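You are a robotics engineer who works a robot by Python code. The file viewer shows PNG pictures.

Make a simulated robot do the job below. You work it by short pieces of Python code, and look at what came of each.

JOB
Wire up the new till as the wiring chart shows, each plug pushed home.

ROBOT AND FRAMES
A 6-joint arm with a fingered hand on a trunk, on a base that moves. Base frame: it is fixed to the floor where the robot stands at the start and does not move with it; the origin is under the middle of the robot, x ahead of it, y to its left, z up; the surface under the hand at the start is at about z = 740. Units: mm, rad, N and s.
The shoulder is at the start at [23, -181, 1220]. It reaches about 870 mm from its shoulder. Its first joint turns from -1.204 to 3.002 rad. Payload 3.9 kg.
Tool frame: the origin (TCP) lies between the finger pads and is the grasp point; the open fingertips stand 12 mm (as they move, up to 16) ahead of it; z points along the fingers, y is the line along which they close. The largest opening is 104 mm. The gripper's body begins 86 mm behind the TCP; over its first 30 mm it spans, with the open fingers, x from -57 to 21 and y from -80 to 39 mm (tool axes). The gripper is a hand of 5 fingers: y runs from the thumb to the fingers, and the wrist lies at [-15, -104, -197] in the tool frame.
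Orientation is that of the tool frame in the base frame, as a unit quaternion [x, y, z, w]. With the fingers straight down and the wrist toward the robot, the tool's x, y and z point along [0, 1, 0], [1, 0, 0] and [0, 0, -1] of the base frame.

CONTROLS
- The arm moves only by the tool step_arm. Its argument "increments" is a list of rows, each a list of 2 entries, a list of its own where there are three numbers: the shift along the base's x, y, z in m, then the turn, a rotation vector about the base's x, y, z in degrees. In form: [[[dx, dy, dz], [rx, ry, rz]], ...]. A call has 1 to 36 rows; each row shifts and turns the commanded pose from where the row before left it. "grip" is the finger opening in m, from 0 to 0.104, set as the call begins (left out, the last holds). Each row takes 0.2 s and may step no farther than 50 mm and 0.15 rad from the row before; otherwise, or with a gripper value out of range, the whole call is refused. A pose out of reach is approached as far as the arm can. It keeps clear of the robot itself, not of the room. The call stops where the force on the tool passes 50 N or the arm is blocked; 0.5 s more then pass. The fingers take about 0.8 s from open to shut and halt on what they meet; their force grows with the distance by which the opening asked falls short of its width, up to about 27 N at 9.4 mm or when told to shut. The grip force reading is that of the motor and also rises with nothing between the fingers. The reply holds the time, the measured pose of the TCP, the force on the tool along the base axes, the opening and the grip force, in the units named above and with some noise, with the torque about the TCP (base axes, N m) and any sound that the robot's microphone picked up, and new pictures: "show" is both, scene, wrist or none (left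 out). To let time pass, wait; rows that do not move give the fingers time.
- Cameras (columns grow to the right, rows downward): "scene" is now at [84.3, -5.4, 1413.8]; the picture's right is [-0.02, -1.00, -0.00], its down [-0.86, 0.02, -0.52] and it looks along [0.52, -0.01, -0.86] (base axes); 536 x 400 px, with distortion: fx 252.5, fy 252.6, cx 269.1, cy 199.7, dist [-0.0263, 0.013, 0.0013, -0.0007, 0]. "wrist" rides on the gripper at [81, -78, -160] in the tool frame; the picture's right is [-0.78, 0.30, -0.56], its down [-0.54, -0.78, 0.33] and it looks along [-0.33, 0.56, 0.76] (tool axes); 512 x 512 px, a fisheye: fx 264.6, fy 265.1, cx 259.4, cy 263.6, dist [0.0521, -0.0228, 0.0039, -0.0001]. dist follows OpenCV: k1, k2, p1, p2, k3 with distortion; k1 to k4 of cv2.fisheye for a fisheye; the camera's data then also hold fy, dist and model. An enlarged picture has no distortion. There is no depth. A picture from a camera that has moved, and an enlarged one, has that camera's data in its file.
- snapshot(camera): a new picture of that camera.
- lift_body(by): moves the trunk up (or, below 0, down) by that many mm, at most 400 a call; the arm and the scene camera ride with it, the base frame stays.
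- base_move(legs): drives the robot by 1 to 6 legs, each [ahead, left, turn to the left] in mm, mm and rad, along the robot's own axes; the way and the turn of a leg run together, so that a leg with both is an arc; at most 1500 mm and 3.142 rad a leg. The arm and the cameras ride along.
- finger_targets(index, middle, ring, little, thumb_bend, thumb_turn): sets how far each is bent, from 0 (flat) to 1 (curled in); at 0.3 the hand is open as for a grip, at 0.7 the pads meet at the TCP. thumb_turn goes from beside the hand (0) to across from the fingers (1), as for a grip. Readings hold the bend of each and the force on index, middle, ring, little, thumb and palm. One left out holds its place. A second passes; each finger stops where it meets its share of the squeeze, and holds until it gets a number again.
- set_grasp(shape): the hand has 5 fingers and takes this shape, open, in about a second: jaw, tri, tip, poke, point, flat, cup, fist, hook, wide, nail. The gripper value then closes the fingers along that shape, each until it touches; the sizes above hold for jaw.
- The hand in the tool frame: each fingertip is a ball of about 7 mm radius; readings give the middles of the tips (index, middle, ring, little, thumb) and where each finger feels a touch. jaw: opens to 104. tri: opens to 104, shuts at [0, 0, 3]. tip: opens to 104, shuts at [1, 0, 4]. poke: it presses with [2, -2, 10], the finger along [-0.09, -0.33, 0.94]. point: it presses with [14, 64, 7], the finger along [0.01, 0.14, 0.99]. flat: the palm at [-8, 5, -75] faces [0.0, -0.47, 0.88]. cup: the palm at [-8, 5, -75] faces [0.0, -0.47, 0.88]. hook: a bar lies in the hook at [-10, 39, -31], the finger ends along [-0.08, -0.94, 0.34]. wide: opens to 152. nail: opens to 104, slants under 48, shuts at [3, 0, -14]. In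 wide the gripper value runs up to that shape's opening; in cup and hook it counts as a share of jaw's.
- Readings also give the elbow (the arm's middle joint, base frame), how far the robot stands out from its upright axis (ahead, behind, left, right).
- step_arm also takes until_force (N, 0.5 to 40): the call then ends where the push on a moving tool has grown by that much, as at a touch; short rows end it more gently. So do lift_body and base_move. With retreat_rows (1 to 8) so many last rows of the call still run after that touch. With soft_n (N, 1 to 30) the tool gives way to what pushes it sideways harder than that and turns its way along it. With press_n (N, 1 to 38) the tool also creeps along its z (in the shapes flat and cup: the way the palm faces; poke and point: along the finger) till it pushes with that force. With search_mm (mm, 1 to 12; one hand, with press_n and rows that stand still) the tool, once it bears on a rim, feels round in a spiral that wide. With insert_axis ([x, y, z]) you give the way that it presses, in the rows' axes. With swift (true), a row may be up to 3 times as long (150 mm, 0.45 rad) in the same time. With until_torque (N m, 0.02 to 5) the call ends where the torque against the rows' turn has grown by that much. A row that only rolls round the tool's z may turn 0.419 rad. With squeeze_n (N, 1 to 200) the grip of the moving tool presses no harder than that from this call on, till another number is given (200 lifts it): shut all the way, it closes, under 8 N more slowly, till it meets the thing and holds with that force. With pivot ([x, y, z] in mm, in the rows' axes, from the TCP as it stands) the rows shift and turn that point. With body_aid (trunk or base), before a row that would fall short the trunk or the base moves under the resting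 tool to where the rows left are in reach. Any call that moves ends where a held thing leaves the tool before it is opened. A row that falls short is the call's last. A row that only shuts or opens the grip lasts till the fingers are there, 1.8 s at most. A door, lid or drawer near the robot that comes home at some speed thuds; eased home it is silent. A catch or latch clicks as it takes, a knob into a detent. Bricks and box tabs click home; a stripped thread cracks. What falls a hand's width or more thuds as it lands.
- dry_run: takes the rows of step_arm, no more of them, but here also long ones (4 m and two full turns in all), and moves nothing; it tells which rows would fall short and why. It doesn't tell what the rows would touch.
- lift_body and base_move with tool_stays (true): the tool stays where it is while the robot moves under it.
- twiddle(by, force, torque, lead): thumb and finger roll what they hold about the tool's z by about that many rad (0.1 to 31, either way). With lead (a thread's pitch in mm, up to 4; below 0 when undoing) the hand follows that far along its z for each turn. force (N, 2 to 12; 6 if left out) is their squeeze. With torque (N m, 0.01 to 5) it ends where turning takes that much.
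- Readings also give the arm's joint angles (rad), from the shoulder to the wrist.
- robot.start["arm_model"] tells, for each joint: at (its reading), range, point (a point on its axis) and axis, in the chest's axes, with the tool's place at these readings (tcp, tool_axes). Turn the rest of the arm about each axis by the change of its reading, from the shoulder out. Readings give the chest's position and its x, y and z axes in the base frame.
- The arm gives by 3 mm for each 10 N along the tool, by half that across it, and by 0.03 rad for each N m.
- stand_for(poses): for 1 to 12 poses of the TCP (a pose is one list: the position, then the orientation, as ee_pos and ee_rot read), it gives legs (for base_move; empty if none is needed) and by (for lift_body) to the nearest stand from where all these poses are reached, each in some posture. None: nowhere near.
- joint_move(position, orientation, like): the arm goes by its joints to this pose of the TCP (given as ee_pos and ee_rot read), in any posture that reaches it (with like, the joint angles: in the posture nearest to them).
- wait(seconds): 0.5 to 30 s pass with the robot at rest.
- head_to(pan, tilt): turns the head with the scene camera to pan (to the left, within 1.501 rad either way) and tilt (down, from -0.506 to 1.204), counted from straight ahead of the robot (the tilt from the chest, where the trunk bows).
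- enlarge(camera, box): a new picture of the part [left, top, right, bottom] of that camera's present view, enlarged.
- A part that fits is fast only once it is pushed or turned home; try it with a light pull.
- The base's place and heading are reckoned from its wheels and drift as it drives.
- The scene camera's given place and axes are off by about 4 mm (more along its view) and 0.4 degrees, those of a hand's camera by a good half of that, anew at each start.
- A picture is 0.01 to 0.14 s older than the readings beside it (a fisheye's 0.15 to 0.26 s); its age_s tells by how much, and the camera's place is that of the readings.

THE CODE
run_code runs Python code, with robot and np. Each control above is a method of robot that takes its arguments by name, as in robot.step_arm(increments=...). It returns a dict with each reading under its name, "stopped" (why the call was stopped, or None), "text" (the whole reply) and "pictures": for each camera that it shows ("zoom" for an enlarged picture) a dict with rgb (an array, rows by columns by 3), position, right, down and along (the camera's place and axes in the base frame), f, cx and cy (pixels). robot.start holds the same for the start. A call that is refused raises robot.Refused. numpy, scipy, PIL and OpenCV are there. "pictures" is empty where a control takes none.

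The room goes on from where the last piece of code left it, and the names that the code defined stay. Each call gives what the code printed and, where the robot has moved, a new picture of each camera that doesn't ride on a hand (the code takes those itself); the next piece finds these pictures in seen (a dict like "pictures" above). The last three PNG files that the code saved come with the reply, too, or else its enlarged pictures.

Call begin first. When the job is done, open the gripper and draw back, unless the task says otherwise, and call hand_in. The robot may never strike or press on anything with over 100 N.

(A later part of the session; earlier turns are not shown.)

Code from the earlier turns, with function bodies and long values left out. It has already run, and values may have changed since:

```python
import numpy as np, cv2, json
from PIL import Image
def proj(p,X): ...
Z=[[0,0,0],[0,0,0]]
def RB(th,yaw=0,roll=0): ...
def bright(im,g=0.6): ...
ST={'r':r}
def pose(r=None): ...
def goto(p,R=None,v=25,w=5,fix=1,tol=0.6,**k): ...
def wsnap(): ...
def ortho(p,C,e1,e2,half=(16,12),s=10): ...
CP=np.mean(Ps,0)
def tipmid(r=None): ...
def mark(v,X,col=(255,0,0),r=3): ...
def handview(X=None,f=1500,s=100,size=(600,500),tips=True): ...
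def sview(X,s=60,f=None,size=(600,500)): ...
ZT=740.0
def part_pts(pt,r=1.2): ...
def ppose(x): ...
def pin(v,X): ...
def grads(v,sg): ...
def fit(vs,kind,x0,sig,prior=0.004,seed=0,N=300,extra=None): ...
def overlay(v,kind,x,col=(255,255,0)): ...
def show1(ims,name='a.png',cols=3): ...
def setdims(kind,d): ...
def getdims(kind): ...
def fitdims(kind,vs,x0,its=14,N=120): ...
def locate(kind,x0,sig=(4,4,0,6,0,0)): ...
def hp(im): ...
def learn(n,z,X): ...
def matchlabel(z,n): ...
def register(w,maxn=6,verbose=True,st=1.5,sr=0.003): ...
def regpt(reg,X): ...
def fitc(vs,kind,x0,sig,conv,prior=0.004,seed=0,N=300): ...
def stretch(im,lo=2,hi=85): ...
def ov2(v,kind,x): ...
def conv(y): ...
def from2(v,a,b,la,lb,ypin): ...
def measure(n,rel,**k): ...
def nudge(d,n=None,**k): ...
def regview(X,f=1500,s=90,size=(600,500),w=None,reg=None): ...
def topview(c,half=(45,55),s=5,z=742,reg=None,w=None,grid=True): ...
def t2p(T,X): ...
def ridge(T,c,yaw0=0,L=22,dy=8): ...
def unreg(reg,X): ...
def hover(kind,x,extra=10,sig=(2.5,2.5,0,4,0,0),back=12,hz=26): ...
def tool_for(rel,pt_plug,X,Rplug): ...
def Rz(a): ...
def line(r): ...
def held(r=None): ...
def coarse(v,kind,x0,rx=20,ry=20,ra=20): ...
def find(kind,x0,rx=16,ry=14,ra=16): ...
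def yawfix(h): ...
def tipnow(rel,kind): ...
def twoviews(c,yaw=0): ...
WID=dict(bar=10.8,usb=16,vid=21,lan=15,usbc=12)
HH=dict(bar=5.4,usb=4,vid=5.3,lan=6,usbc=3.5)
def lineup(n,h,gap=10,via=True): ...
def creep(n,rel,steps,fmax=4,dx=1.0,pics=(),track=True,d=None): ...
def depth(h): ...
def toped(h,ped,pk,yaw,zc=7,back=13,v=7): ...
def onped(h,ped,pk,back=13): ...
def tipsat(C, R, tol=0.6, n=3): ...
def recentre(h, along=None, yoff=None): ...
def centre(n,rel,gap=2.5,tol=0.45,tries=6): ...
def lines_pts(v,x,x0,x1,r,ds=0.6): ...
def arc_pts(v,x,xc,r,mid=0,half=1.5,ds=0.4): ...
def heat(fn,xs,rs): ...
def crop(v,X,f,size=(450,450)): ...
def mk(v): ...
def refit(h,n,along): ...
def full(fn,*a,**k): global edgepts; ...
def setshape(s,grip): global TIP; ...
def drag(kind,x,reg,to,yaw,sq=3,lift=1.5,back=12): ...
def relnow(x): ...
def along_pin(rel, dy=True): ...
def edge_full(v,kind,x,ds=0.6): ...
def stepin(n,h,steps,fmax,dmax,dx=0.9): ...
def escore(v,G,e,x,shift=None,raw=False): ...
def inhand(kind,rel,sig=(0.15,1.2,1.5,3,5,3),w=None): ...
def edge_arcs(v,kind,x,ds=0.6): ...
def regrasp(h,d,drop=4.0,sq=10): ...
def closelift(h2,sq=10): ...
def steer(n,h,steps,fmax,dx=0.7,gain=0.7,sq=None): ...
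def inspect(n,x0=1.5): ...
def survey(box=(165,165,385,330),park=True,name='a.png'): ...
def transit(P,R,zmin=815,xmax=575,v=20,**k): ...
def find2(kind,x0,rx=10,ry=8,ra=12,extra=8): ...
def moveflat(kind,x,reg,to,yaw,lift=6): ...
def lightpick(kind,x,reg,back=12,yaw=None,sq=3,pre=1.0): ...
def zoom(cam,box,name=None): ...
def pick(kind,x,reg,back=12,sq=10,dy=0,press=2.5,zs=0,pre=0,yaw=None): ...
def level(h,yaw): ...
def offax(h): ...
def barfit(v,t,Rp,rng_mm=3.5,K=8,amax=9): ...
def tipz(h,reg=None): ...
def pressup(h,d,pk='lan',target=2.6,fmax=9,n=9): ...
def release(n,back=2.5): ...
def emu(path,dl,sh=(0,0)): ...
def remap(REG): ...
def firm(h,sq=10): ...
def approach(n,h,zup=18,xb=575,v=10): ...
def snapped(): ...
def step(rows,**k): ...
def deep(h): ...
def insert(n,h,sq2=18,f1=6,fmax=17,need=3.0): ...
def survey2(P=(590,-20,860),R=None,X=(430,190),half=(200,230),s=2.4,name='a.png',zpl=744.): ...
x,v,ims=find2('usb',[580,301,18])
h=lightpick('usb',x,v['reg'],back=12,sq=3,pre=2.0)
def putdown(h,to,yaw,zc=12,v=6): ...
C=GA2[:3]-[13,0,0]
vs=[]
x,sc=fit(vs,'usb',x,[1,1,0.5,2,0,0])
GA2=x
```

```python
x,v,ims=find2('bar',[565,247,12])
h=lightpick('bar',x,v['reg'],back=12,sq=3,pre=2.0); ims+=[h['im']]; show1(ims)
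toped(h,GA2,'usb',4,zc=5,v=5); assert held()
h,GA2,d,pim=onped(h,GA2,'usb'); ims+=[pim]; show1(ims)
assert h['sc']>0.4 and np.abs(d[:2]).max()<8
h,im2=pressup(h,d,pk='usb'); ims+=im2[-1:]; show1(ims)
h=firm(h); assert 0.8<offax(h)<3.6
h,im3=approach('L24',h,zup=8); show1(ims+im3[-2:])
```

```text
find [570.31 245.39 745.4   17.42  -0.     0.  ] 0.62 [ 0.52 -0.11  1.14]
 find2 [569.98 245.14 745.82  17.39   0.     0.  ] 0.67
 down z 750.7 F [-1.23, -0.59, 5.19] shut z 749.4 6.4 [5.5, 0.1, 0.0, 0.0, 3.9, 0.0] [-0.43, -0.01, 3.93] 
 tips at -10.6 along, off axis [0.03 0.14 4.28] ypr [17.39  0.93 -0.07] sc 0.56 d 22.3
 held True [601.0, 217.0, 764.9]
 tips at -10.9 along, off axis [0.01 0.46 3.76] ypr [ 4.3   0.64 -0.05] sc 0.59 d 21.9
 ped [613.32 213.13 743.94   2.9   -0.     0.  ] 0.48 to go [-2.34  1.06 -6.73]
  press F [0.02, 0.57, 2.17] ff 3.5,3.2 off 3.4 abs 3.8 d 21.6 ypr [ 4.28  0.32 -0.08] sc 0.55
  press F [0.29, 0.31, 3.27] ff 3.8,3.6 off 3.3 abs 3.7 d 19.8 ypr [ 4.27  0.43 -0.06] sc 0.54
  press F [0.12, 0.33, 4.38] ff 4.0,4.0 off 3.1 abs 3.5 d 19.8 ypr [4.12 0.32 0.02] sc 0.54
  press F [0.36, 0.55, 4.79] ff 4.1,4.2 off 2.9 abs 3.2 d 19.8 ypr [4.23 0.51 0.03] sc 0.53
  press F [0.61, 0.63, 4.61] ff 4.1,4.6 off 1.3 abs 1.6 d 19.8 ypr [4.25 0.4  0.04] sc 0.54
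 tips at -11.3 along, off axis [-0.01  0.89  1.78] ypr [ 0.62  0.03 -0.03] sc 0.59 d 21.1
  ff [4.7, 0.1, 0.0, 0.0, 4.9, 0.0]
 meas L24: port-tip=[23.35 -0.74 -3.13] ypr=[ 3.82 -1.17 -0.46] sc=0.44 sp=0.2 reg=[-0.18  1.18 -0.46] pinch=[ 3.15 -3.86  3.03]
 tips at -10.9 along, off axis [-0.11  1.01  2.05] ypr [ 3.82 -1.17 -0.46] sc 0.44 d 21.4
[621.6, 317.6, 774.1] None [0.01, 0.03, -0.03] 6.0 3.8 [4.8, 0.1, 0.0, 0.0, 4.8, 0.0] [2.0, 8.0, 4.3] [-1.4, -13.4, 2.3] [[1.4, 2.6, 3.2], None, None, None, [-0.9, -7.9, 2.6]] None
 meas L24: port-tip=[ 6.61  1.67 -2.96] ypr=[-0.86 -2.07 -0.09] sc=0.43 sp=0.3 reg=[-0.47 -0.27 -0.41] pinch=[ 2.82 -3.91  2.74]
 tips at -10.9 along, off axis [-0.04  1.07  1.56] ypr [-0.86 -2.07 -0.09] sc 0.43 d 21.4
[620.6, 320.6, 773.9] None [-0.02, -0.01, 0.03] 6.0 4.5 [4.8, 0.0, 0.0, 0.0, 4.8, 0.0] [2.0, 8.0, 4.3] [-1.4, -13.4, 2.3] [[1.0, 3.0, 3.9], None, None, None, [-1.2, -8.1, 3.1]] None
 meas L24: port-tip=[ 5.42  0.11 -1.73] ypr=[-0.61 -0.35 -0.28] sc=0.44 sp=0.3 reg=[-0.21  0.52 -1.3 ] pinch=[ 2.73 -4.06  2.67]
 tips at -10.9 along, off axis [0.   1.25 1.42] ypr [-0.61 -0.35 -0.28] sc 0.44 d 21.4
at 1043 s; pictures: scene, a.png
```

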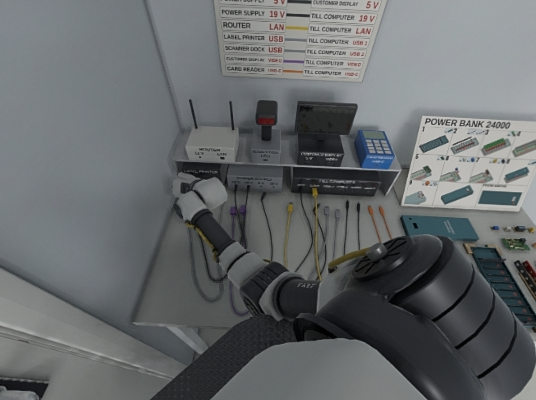

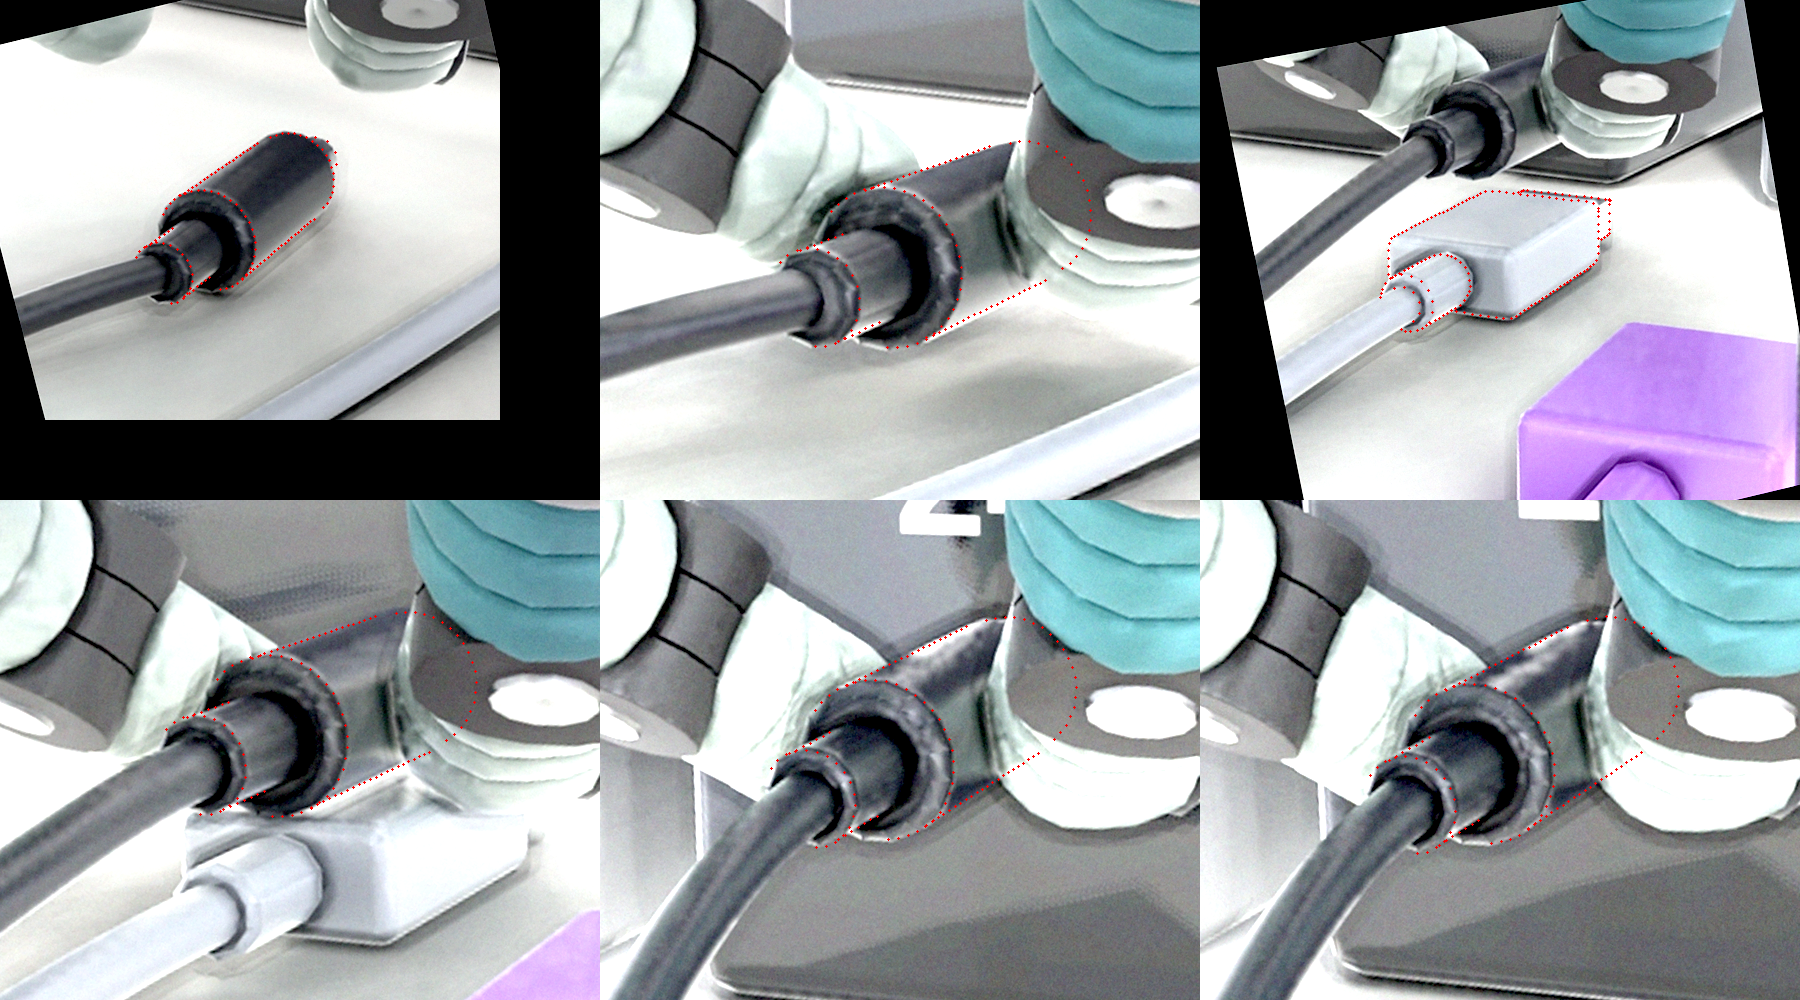

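```python
register(wsnap()); h,ims,ok=insert('L24',h); print(ok)
if ok: ims.append(release('L24'))
show1(ims[-3:])
```

```text
reg LUSB*:0.00 [0.   0.06 0.02] [-0.21  0.52 -1.3 ]
 centred [ 3.13  0.43 -0.35] 5
 meas L24: port-tip=[ 0.55  0.28 -0.96] ypr=[-0.64 -1.16 -0.33] sc=0.43 sp=0.1 reg=[ 0.01 -0.09  0.04] pinch=[ 2.41 -3.81  2.36]
 centred [ 1.06 -0.31  0.21] 3
 meas L24: port-tip=[1.07 0.21 0.38] ypr=[-2.15 -1.37 -0.29] sc=0.44 sp=0.1 reg=[-0.09  0.39 -0.47] pinch=[ 2.57 -3.76  2.52]
 meas L24: port-tip=[ 1.05 -0.09  0.56] ypr=[-1.68 -1.12 -0.31] sc=0.43 sp=0.2 reg=[-0.09  0.39 -0.47] pinch=[ 2.63 -3.63  2.58]
   F [-0.37, -0.15, -0.49] [0.0, -0.01, 0.02] [4.7, 0.0, 0.0, 0.1, 4.7, 0.0] 
 meas L24: port-tip=[ 1.02  0.11 -0.69] ypr=[-2.11 -1.47 -0.23] sc=0.43 sp=0.1 reg=[-0.2  -0.5   0.82] pinch=[ 2.67 -3.61  2.62]
   F [-0.51, -0.22, 0.03] [-0.02, 0.03, -0.02] [4.6, 0.0, 0.0, 0.0, 4.8, 0.1] 
 meas L24: port-tip=[ 0.72  2.32 -1.58] ypr=[-7.2  -5.64 -0.14] sc=0.45 sp=0.1 reg=[-0.56 -0.41  0.13] pinch=[ 2.81 -3.6   2.75]
   F [-1.6, -0.46, 0.75] [-0.03, -0.03, -0.02] [4.6, 0.1, 0.0, 0.0, 5.4, 0.1] 
 meas L24: port-tip=[ 0.47  2.31 -1.55] ypr=[-7.59 -7.09 -0.1 ] sc=0.44 sp=0.1 reg=[-0.42 -0.38  0.02] pinch=[ 2.95 -3.95  2.86]
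   F [-1.05, -0.94, 0.1] [-0.01, -0.02, 0.0] [4.4, 0.0, 0.0, 0.1, 5.5, 0.1] 
 meas L24: port-tip=[-1.17  2.24 -1.27] ypr=[-7.6  -8.26 -0.07] sc=0.43 sp=0.1 reg=[-0.05  0.12 -0.29] pinch=[ 2.73 -4.43  2.52]
   F [-1.79, -1.61, -0.02] [0.04, -0.06, -0.04] [9.4, 0.0, 0.1, 0.1, 11.6, 0.0] 
 meas L24: port-tip=[-0.05  2.32 -2.13] ypr=[-7.89 -8.11 -0.05] sc=0.44 sp=0.1 reg=[-0.28  0.63  0.43] pinch=[ 2.72 -3.97  2.58]
   F [-2.67, -1.66, 0.06] [9.8, 0.0, 0.0, 0.0, 11.3, 0.0] 
 meas L24: port-tip=[-1.9   2.41 -1.75] ypr=[-6.06 -5.74 -0.33] sc=0.44 sp=0.0 reg=[-0.03  0.11 -0.15] pinch=[ 2.74 -3.92  2.62]
   F [-3.19, -0.64, -1.06] [10.2, 0.0, 0.0, 0.0, 10.9, 0.0] 
 meas L24: port-tip=[-1.46  1.62 -1.11] ypr=[-4.91 -2.71 -0.47] sc=0.45 sp=0.1 reg=[-0.49  0.82  0.03] pinch=[ 2.87 -3.76  2.78]
   F [-4.18, -0.69, -0.39] [10.4, 0.0, 0.0, 0.0, 11.2, 0.0] 
 meas L24: port-tip=[-2.29  5.28 -1.99] ypr=[-6.82 -2.97 -0.32] sc=0.43 sp=0.0 reg=[-0.   -1.27 -0.6 ] pinch=[ 2.49 -5.29  2.26]
   F [-4.23, 0.29, -0.89] [11.2, 0.0, 0.1, 0.0, 10.6, 0.0] 
 meas L24: port-tip=[-3.39  4.2  -2.36] ypr=[-4.74 -3.   -0.4 ] sc=0.45 sp=0.1 reg=[0.01 0.6  0.37] pinch=[ 2.35 -4.79  2.18]
   F [-5.25, 0.15, -0.56] [10.9, 0.1, 0.0, 0.1, 10.8, 0.0] 
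 meas L24: port-tip=[-3.65  4.21 -2.3 ] ypr=[-3.34  0.31 -0.47] sc=0.45 sp=0.3 reg=[-0.02  0.58  0.13] pinch=[ 2.15 -4.77  1.97]
   F [-6.24, 0.83, -0.85] [11.2, 0.0, 0.0, 0.0, 10.5, 0.0] 
 deep 12.751153981595298
 meas L24: port-tip=[-3.11  4.03 -2.4 ] ypr=[-0.81 -0.43 -0.51] sc=0.46 sp=0.1 reg=[ 0.27 -0.01  0.8 ] pinch=[ 2.17 -4.24  2.02]
   F [-6.21, 0.42, -1.24] [19.5, 0.0, 0.0, 0.0, 17.8, 0.0] 
 meas L24: port-tip=[-4.02  3.78 -2.5 ] ypr=[-0.6  -0.84 -0.45] sc=0.46 sp=0.0 reg=[0.01 0.58 0.36] pinch=[ 2.44 -4.17  2.28]
   F [-8.13, 1.04, -0.99] [20.5, 0.1, 0.1, 0.0, 18.2, 0.1] 
 meas L24: port-tip=[-4.52  3.65 -2.49] ypr=[-1.17 -2.3  -0.41] sc=0.46 sp=0.0 reg=[0.01 0.53 0.37] pinch=[ 2.77 -4.07  2.59]
   F [-8.23, 1.59, -0.7] [20.8, 0.0, 0.1, 0.0, 18.7, 0.0] 
 meas L24: port-tip=[-4.23  3.59 -2.7 ] ypr=[-1.58 -1.5  -0.35] sc=0.46 sp=0.1 reg=[-0.12  0.09 -0.08] pinch=[ 2.85 -4.1   2.67]
   F [-8.65, 1.1, -1.74] [21.0, 0.0, 0.0, 0.0, 18.6, 0.0] 
 meas L24: port-tip=[-5.5   1.21 -0.98] ypr=[ 2.5   0.54 -0.55] sc=0.46 sp=0.1 reg=[0.03 0.05 0.19] pinch=[ 3.36 -3.04  3.18]
   F [-9.83, 2.84, -1.43] [22.0, 0.0, 0.0, 0.0, 18.5, 0.0] 
 meas L24: port-tip=[-6.31  1.41 -1.19] ypr=[-4.16 -2.51 -0.53] sc=0.44 sp=0.2 reg=[0.09 0.02 0.62] pinch=[ 4.59 -1.66  4.19]
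   F [-9.9, 2.72, -0.31] [20.2, 0.1, 0.0, 0.0, 17.8, 0.0] 
 meas L24: port-tip=[-6.85  1.24 -0.97] ypr=[-2.23 -0.84 -0.67] sc=0.46 sp=0.0 reg=[-0.03 -0.22 -0.26] pinch=[ 4.4  -1.86  3.98]
   F [-10.87, 3.01, -0.65] [20.8, 0.1, 0.0, 0.1, 17.9, 0.0] 
   >> heard: snap
 meas L24: port-tip=[-9.65  1.55 -0.08] ypr=[-2.13  2.87 -0.61] sc=0.44 sp=0.0 reg=[-0.03 -0.25 -0.28] pinch=[ 3.76 -2.15  3.36]
   F [-9.03, 3.96, -2.13] [21.9, 0.0, 0.0, 0.0, 17.3, 0.1] ['heard: snap']
True
 home F [-8.66, 4.36, -2.51]
 seated L24 gap [-1.94  0.29  0.12] [0.38 0.63 0.  ] 0.52
at 1083 s; pictures: scene, a.png
```

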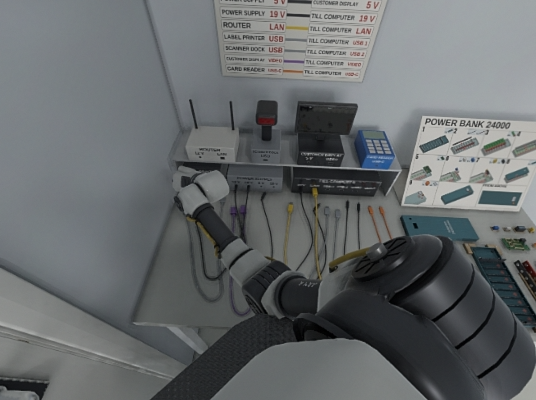

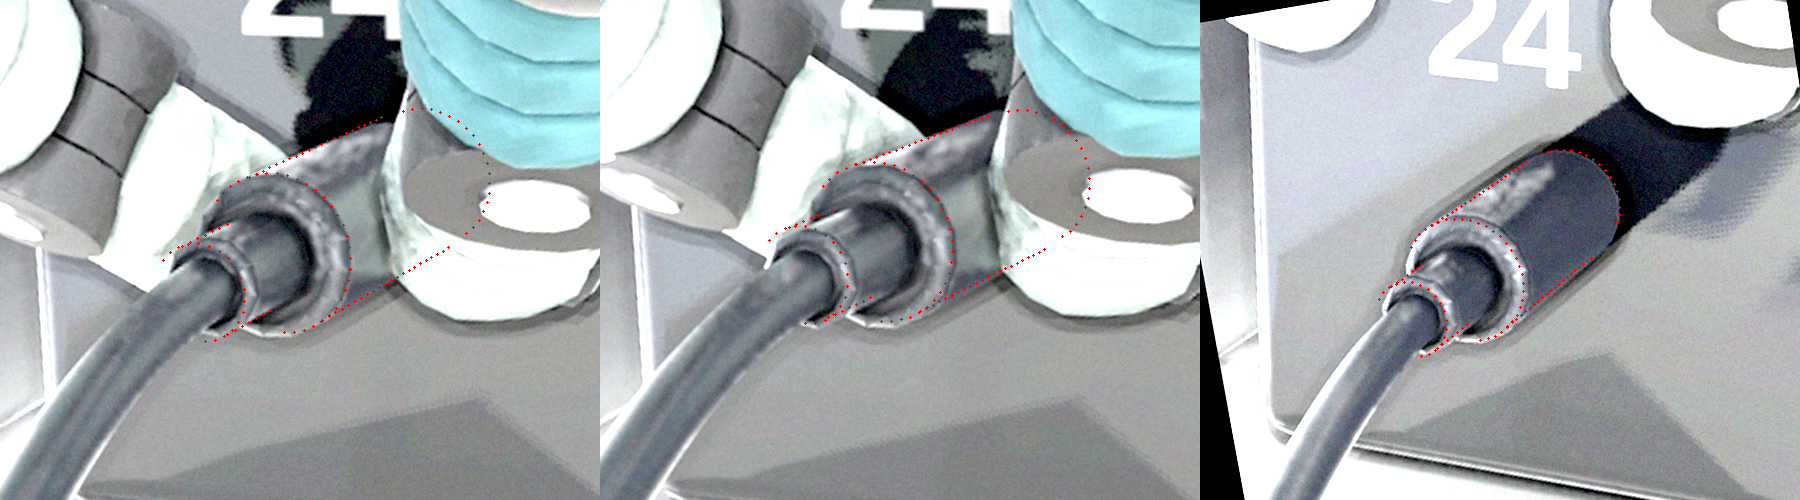

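```python
survey2()
```

```text
at 1086 s; pictures: scene, a.png
```

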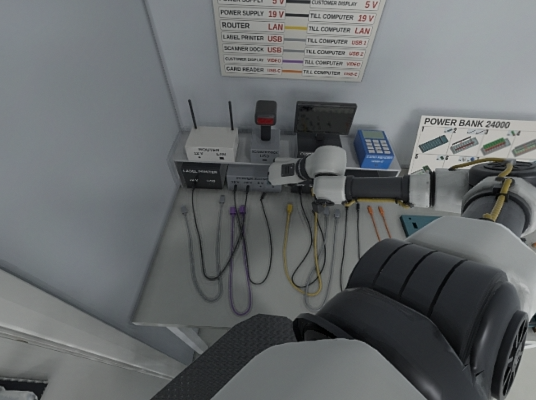

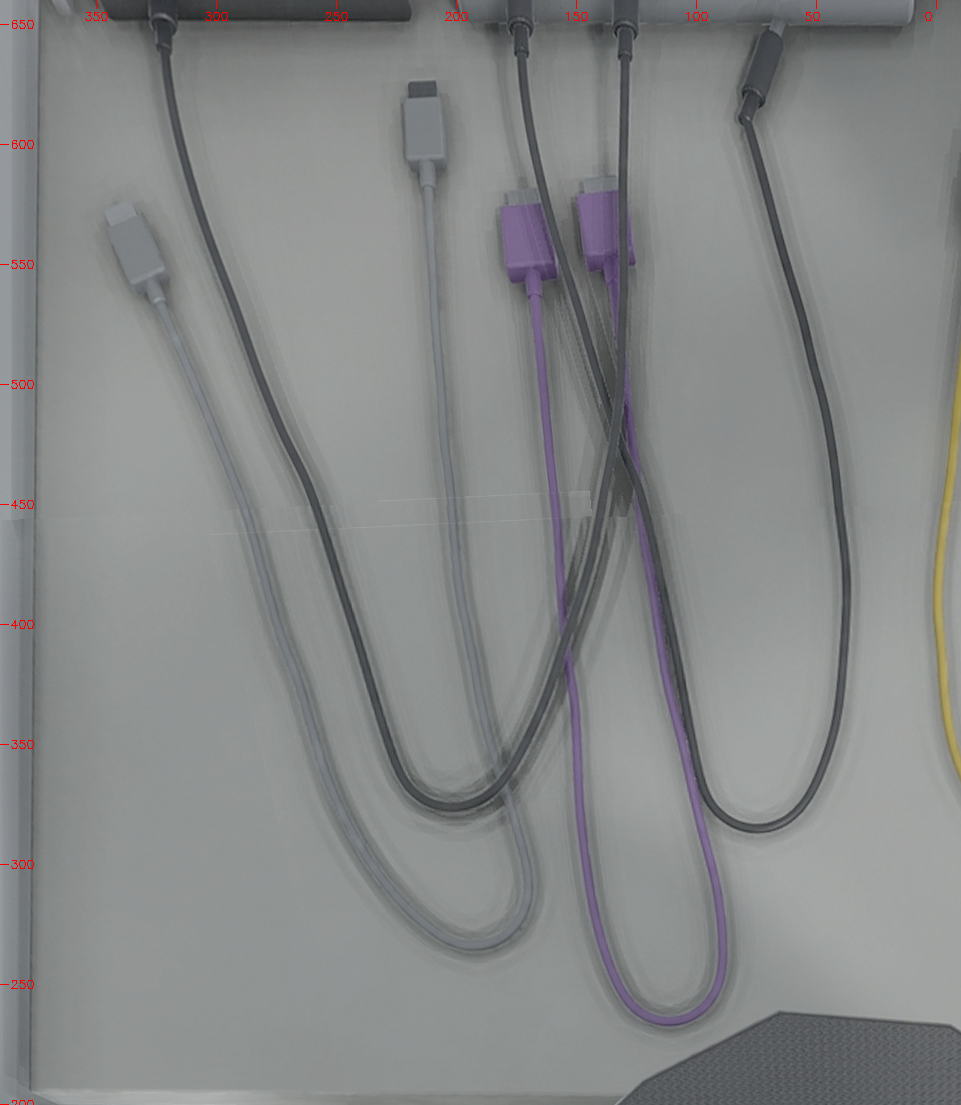

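```python
x,v,ims=find2('usb',[566,337,22]); print(ST['r']['stands out'],ST['r']['mean force']); show1(ims)
assert abs(x[1]-337)<8
h=lightpick('usb',x,v['reg'],back=13,sq=4,pre=2.0); ims+=[h['im']]; show1(ims)
goto(pose()[0]+[0,0,18],None,v=5,fix=0); p=pose()[0]; goto([575,250,p[2]],Rz(-14)@pose()[1],v=6,w=3,fix=0); assert held()
toped(h,GA2,'usb',3,zc=5,v=5); assert held()
h,GA2,d,pim=onped(h,GA2,'usb'); ims+=[h['im'],pim]; show1(ims)
```

```text
find [562.46 339.25 744.    23.7   -0.    -0.  ] 0.39 [-0.33 -1.21  1.19]
 find2 [562.43 339.34 743.97  23.74  -0.    -0.  ] 0.41
[638.0, 325.0, 284.0, 286.0] [0.37, 0.08, 0.0]
 down z 751.8 F [-0.83, 0.04, 4.95] shut z 749.8 11.0 [6.0, 0.0, 0.0, 0.0, 6.4, 0.0] [-0.18, -0.58, 3.98] 
 tips at -12.4 along, off axis [ 0.33 -0.38  5.98] ypr [23.71  1.48  3.62] sc 0.45 d 26.9
 held True [598.8, 213.2, 765.0]
 tips at -12.7 along, off axis [-0.49  1.09  5.99] ypr [-1.59 -4.95  1.06] sc 0.44 d 25.1
 ped [612.73 213.61 743.94   2.48  -0.     0.  ] 0.41 to go [-1.45  4.89 -5.88]
at 1109 s; pictures: scene, a.png
```

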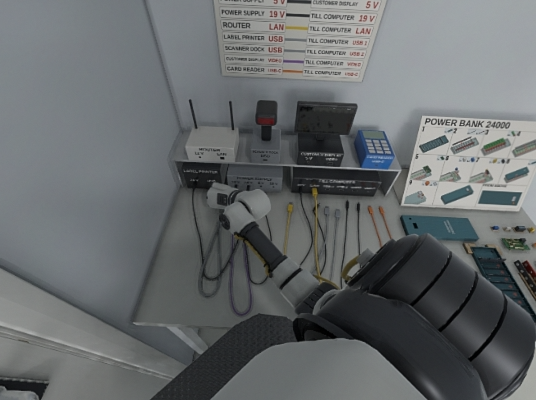

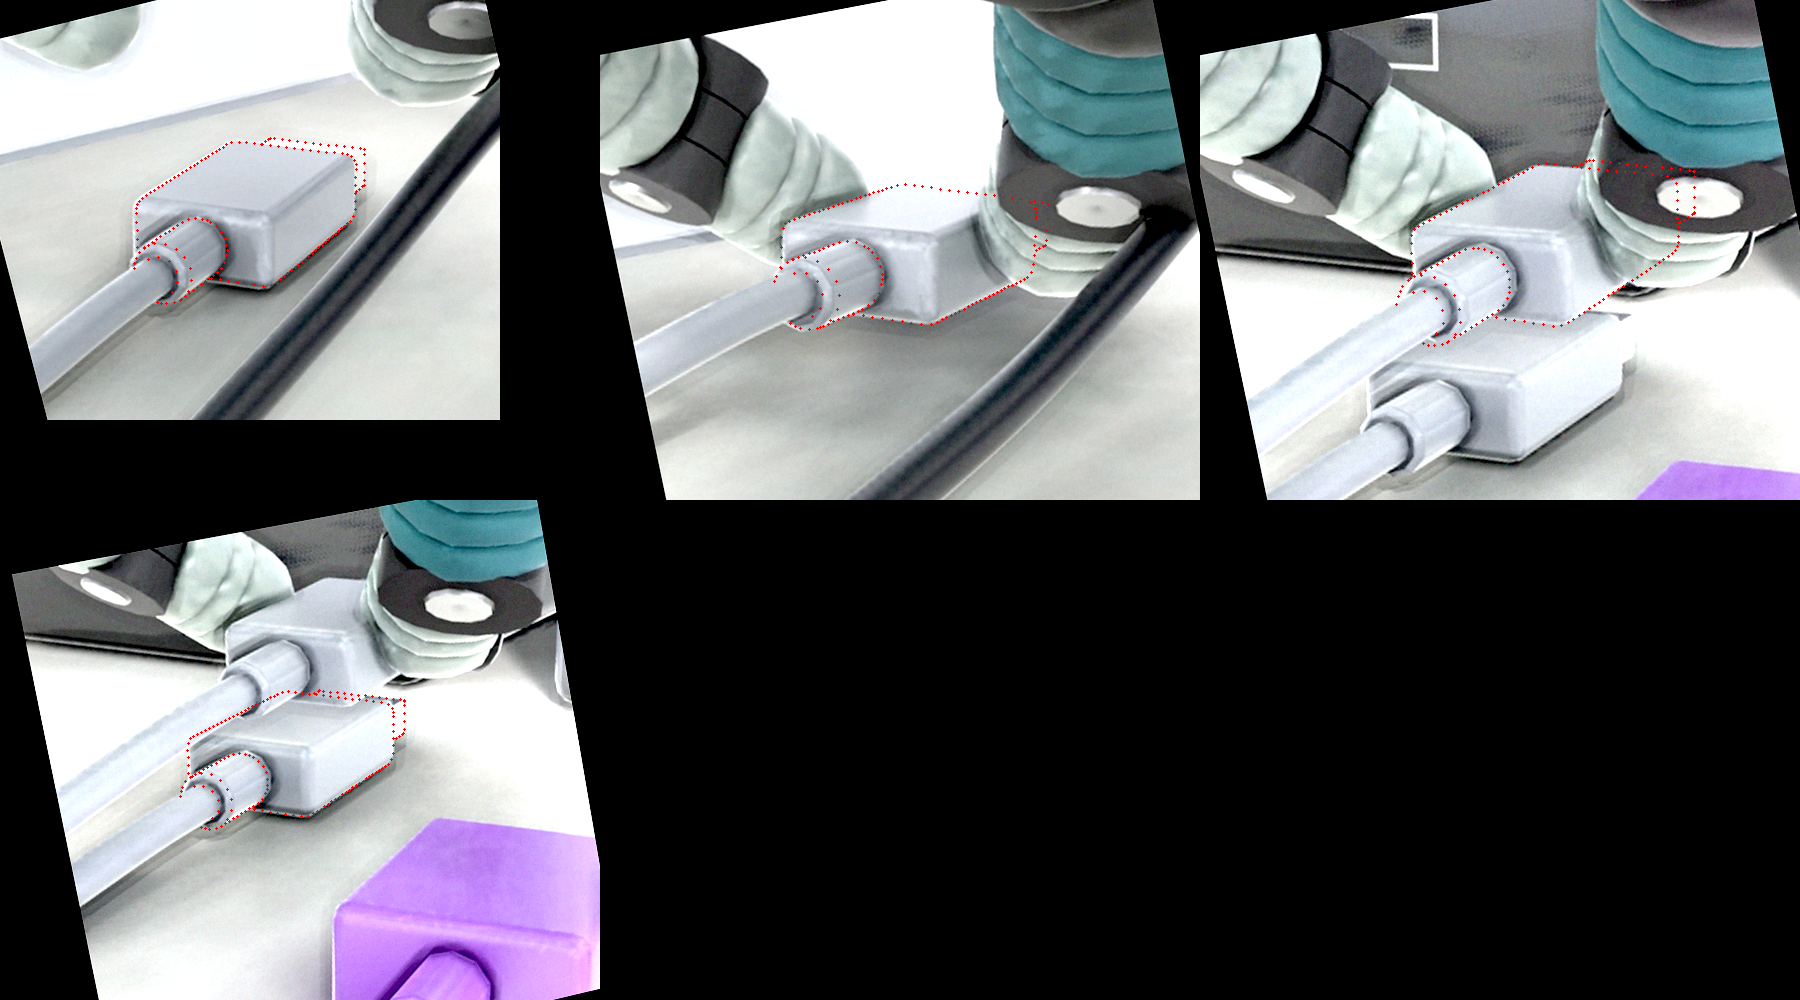

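```python
h,im2=pressup(h,d,pk='usb',target=2.0,fmax=10,n=11); show1(im2[-6:])
```

```text
press F [0.5, 0.49, 2.74] ff 4.2,3.8 off 4.9 abs 5.2 d 23.4 ypr [-1.76 -1.13  1.23] sc 0.51
  press F [-0.05, 0.46, 3.3] ff 4.3,3.8 off 4.6 abs 5.0 d 23.4 ypr [-2.21 -1.06  1.19] sc 0.51
  press F [0.4, -0.33, 3.65] ff 3.9,4.4 off 4.2 abs 4.6 d 22.0 ypr [-1.58 -1.19  0.75] sc 0.51
  press F [0.74, -1.06, 4.37] ff 4.1,5.0 off 2.1 abs 2.6 d 23.6 ypr [-1.12 -0.97  0.79] sc 0.51
  press F [1.08, -0.2, 3.61] ff 4.3,4.6 off 1.7 abs 2.1 d 23.1 ypr [-1.56 -1.04  0.99] sc 0.51
at 1117 s; pictures: scene, a.png
```

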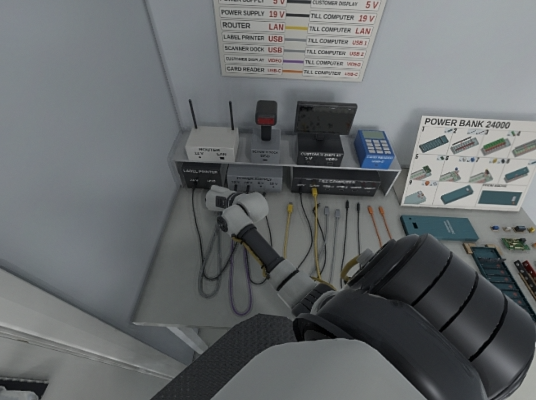

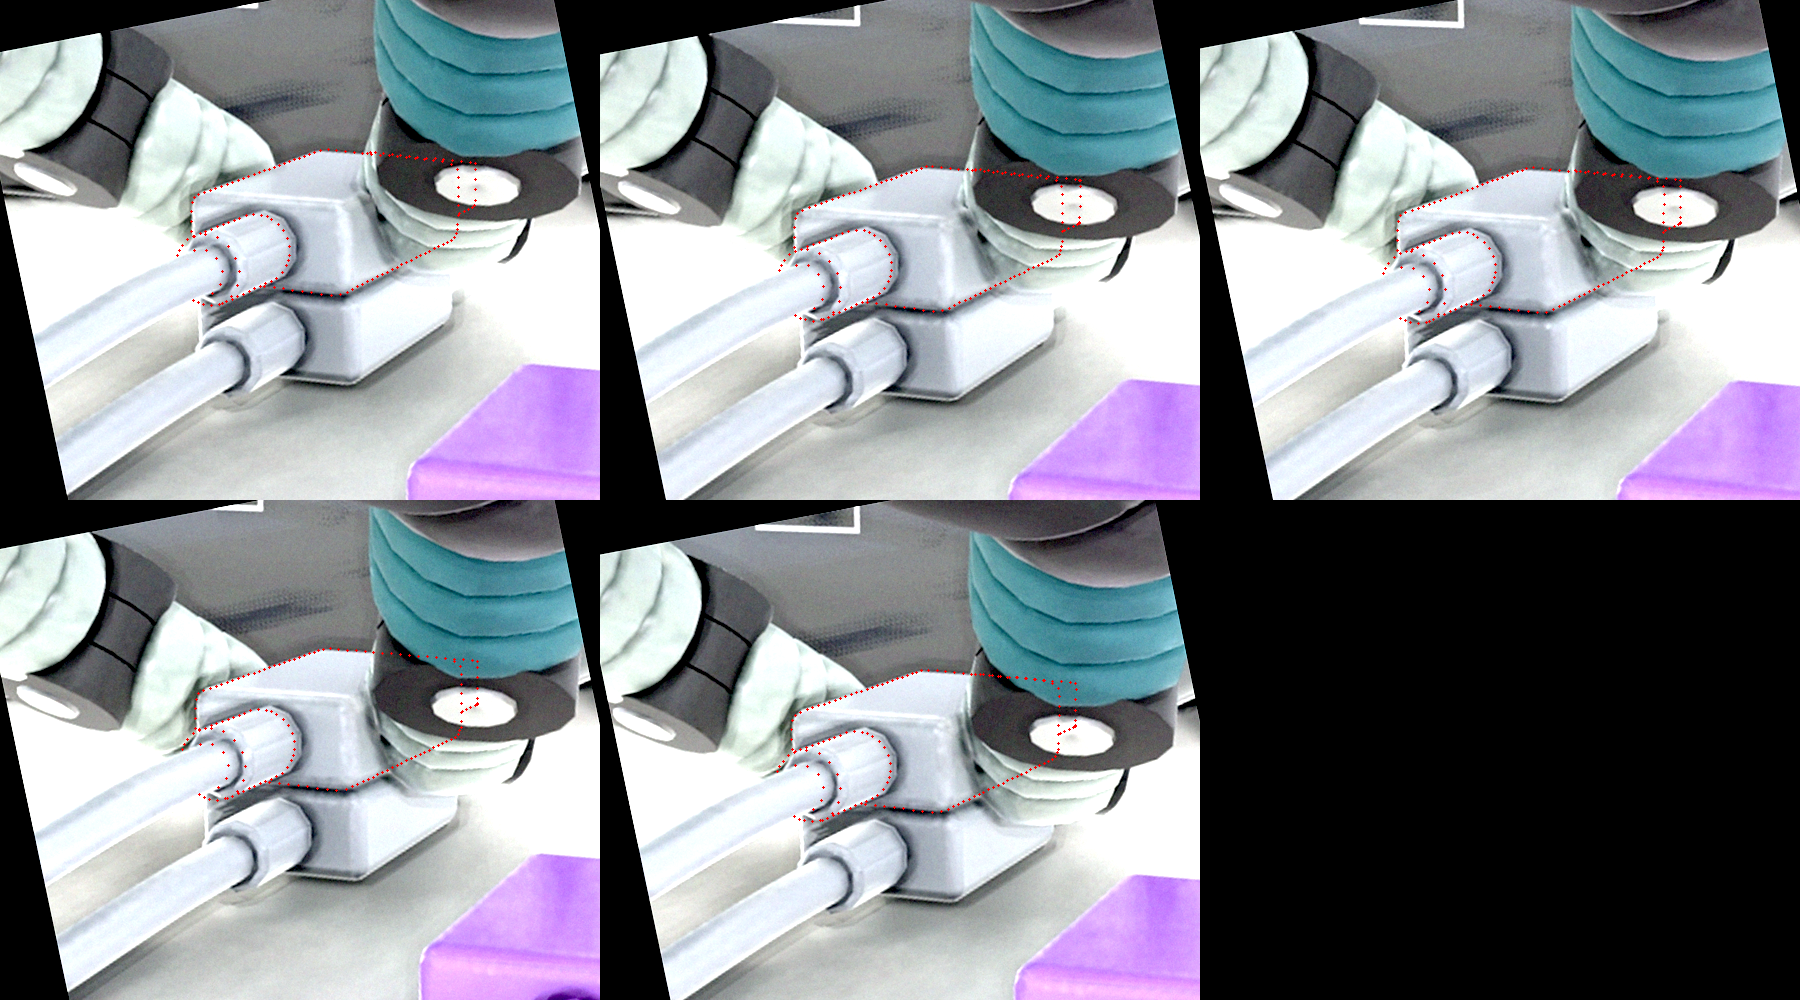

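```python
r=step([Z]*4,grip=0,squeeze_n=12); h=firm(h,12); im0=h['im']
h,im3=approach('LUSB',h,zup=2,xb=592); register(wsnap()); show1([im0]+im3[-2:])
```

```text
tips at -12.9 along, off axis [0.01 1.01 3.42] ypr [-4.22 -1.1   4.19] sc 0.39 d 22.4
  ff [5.8, 0.1, 0.1, 0.1, 5.8, 0.0]
 meas LUSB: port-tip=[21.69  1.08 -5.23] ypr=[ 0.05 -2.63 -5.35] sc=0.49 sp=0.5 reg=[-0.53 -2.31  0.37] pinch=[ 2.21 -3.71  4.21]
 tips at -12.6 along, off axis [-0.12  1.91  2.54] ypr [ 0.05 -2.63 -5.35] sc 0.49 d 22.0
[617.9, 257.0, 771.7] None [0.0, 0.02, 0.01] 8.9 5.6 [5.2, 0.0, 0.0, 0.0, 5.3, 0.0] [1.0, 9.1, 4.2] [-1.2, -12.9, 1.6] [[1.1, 5.1, 4.1], None, None, None, [-1.7, -10.4, 2.4]] None
 meas LUSB: port-tip=[6.09 0.09 0.13] ypr=[ 1.96  0.42 -0.07] sc=0.55 sp=0.0 reg=[ 0.13 -1.13  0.34] pinch=[ 2.33 -3.37  4.4 ]
 tips at -12.6 along, off axis [-0.02  1.3   2.91] ypr [ 1.96  0.42 -0.07] sc 0.55 d 22.0
[619.1, 257.2, 776.2] None [-0.03, 0.0, 0.04] 8.9 5.2 [5.3, 0.1, 0.0, 0.0, 5.2, 0.0] [1.0, 9.1, 4.2] [-1.2, -12.9, 1.6] [[1.0, 5.1, 3.5], None, None, None, [-0.7, -11.2, 2.0]] None
 meas LUSB: port-tip=[ 4.14  1.65 -3.5 ] ypr=[-0.72 -0.58  0.15] sc=0.56 sp=0.0 reg=[ 0.02 -1.   -0.13] pinch=[ 2.31 -3.49  4.35]
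 tips at -12.5 along, off axis [-0.01  1.42  2.86] ypr [-0.72 -0.58  0.15] sc 0.56 d 22.0
 reg P12*:0.00 [-0.01  0.01 -0.04] [ 0.02 -1.   -0.13]
at 1126 s; pictures: scene, a.png
```

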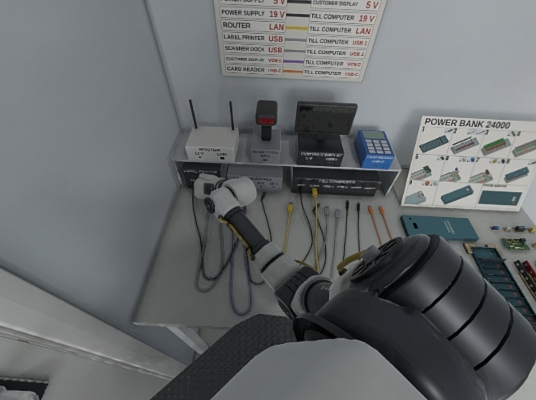

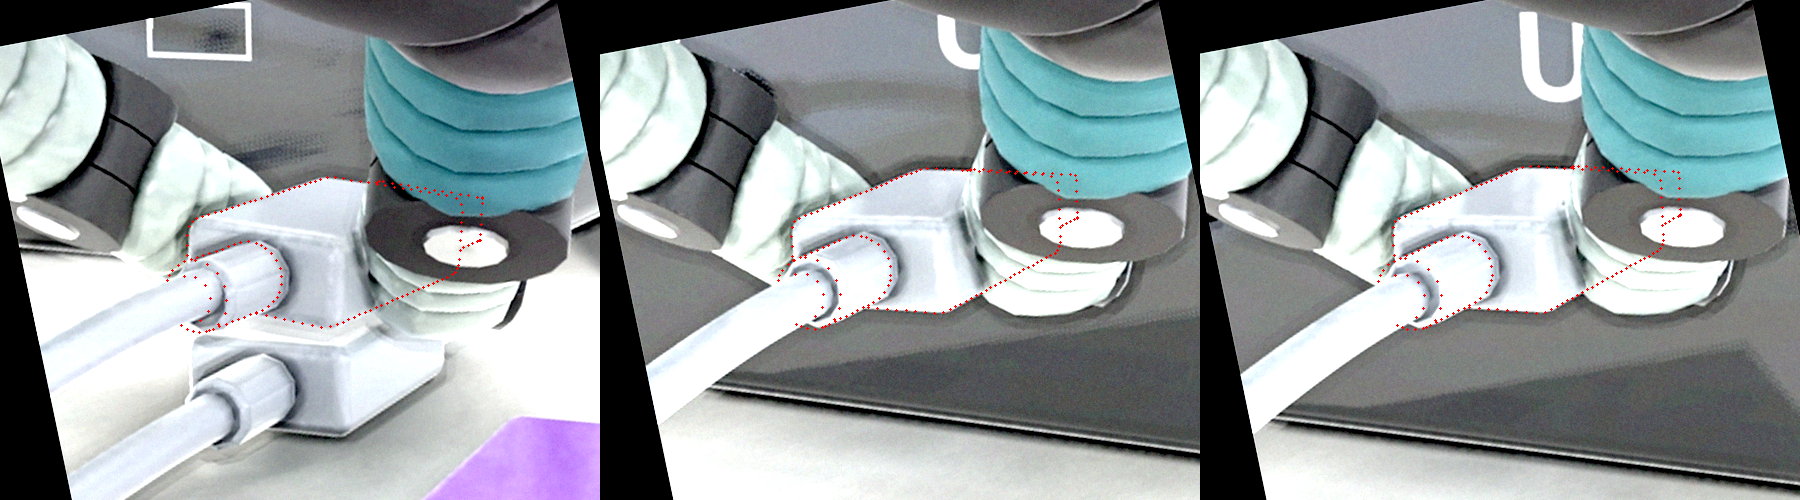

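```python
def slide(h,s):
    t,Rr=h['rel']; d=t+Rr@[-20,0,0]-CP; d/=np.linalg.norm(d); h=dict(h); h['rel']=(t+s*d,Rr); return h
h=slide(h,1.3); depth(h)
h,ims,ok=insert('LUSB',h); print(ok)
if ok: ims.append(release('LUSB'))
show1(ims[-3:])
```

```text
tips at -13.6 along, off axis [-0.02  0.8   3.19] ypr [-0.72 -0.58  0.15] sc 0.56 d 22.0
 centred [ 2.81 -0.73 -0.28] 5
 meas LUSB: port-tip=[ 2.63 -0.7  -0.19] ypr=[-0.78 -0.17  1.83] sc=0.55 sp=0.1 reg=[ 0.04 -0.63  0.16] pinch=[ 2.08 -2.89  5.72]
 meas LUSB: port-tip=[ 0.88 -0.61 -0.81] ypr=[ 0.84 -0.62  0.7 ] sc=0.55 sp=0.0 reg=[ 0.07 -0.1   0.45] pinch=[ 1.78 -3.39  5.4 ]
   F [-0.06, -0.02, -0.22] [-0.01, -0.01, -0.01] [5.1, 0.0, 0.1, 0.1, 5.2, 0.0] 
 meas LUSB: port-tip=[1.41 0.42 0.06] ypr=[ 0.69 -0.22  1.62] sc=0.55 sp=0.0 reg=[ 0.05 -0.68  0.15] pinch=[ 1.96 -3.22  5.61]
   F [-0.16, -0.2, -0.38] [0.02, 0.0, 0.03] [5.6, 0.0, 0.1, 0.0, 5.6, 0.0] 
 meas LUSB: port-tip=[-0.69 -0.42  0.67] ypr=[0.46 0.01 2.19] sc=0.55 sp=0.0 reg=[-0.05 -0.12 -0.36] pinch=[ 2.02 -3.22  5.65]
   F [-0.14, -0.53, -0.16] [0.0, 0.01, -0.02] [5.7, 0.1, 0.0, 0.1, 5.7, 0.0] 
 meas LUSB: port-tip=[-0.79 -0.59 -0.13] ypr=[ 0.67 -0.61  2.05] sc=0.56 sp=0.3 reg=[-0.04 -0.13 -0.29] pinch=[ 2.03 -3.17  5.66]
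   F [-0.43, 0.29, 0.09] [0.01, 0.02, 0.02] [5.7, 0.1, 0.0, 0.0, 5.7, 0.0] 
 meas LUSB: port-tip=[-1.28  0.08 -0.26] ypr=[ 1.34 -0.97  1.89] sc=0.55 sp=0.0 reg=[ 0.1  -0.99  0.4 ] pinch=[ 2.06 -3.03  5.68]
   F [-0.33, -0.13, 0.03] [0.0, 0.0, -0.03] [5.9, 0.0, 0.0, 0.0, 5.7, 0.0] 
 meas LUSB: port-tip=[-1.12  0.19 -0.28] ypr=[ 1.13 -2.62  2.32] sc=0.54 sp=0.1 reg=[ 0.04 -0.6   0.13] pinch=[ 2.13 -2.99  5.74]
   F [-1.21, -0.12, -0.22] [-0.01, 0.0, 0.01] [6.0, 0.0, 0.0, 0.0, 5.7, 0.0] 
 meas LUSB: port-tip=[-1.13  0.2  -0.22] ypr=[ 1.48 -2.48  2.99] sc=0.54 sp=0.0 reg=[ 0.06 -0.71  0.2 ] pinch=[ 2.12 -3.    5.72]
   F [-0.99, 0.68, 0.06] [-0.03, -0.02, 0.0] [6.0, 0.0, 0.0, 0.0, 5.5, 0.0] 
 meas LUSB: port-tip=[-1.62  0.31 -0.29] ypr=[ 1.3  -1.57  2.78] sc=0.53 sp=0.0 reg=[ 0.05 -0.65  0.17] pinch=[ 2.15 -2.93  5.74]
   F [-1.45, 0.07, 0.29] [0.0, 0.02, -0.02] [6.2, 0.0, 0.1, 0.1, 5.9, 0.0] 
 meas LUSB: port-tip=[-3.53 -1.42  0.52] ypr=[ 2.28 -0.81  1.1 ] sc=0.45 sp=0.1 reg=[-0.03  0.23 -0.14] pinch=[ 2.67 -2.09  6.38]
   F [-1.9, -1.24, 0.02] [10.7, 0.1, 0.1, 0.0, 12.6, 0.0] 
 meas LUSB: port-tip=[-4.31 -1.87  0.44] ypr=[2.63 1.08 3.19] sc=0.55 sp=0.0 reg=[-0.12 -0.64 -0.96] pinch=[ 2.6  -2.13  6.29]
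   F [-2.23, -0.05, -0.2] [5.9, 0.1, 0.1, 0.0, 5.9, 0.0] 
 meas LUSB: port-tip=[-4.87 -0.94  0.12] ypr=[-1.   -2.43  3.38] sc=0.54 sp=0.1 reg=[ 0.05 -0.36  0.24] pinch=[ 2.49 -2.1   6.19]
   F [-3.89, -1.0, -0.01] [12.4, 0.0, 0.0, 0.1, 13.1, 0.0] 
 meas LUSB: port-tip=[-4.88 -1.01  0.11] ypr=[-0.95 -2.36  3.29] sc=0.54 sp=0.0 reg=[ 0.05 -0.33  0.25] pinch=[ 2.46 -2.08  6.17]
   F [-3.38, -0.96, -0.74] [12.4, 0.1, 0.0, 0.0, 13.1, 0.0] 
 meas LUSB: port-tip=[-6.09 -1.07  0.31] ypr=[-0.2   0.36  3.59] sc=0.53 sp=0.0 reg=[ 0.07 -0.73  0.27] pinch=[ 2.44 -2.14  6.09]
   F [-5.4, -0.14, -0.07] [12.4, 0.0, 0.0, 0.0, 12.8, 0.0] 
 meas LUSB: port-tip=[-6.11 -1.02  0.28] ypr=[-0.16  0.3   3.41] sc=0.55 sp=0.0 reg=[ 0.08 -0.68  0.35] pinch=[ 2.43 -2.16  6.08]
   F [-5.32, -0.9, -0.12] [12.5, 0.0, 0.0, 0.0, 12.8, 0.1] 
 meas LUSB: port-tip=[-6.07 -2.15  0.87] ypr=[2.68 0.63 4.1 ] sc=0.51 sp=0.0 reg=[-0.09  0.13 -0.55] pinch=[ 2.57 -1.94  6.19]
   F [-6.49, -0.45, 0.3] [12.4, 0.1, 0.0, 0.0, 13.0, 0.0] 
 deep 2.521472884320953
False
at 1150 s; pictures: scene, a.png
```

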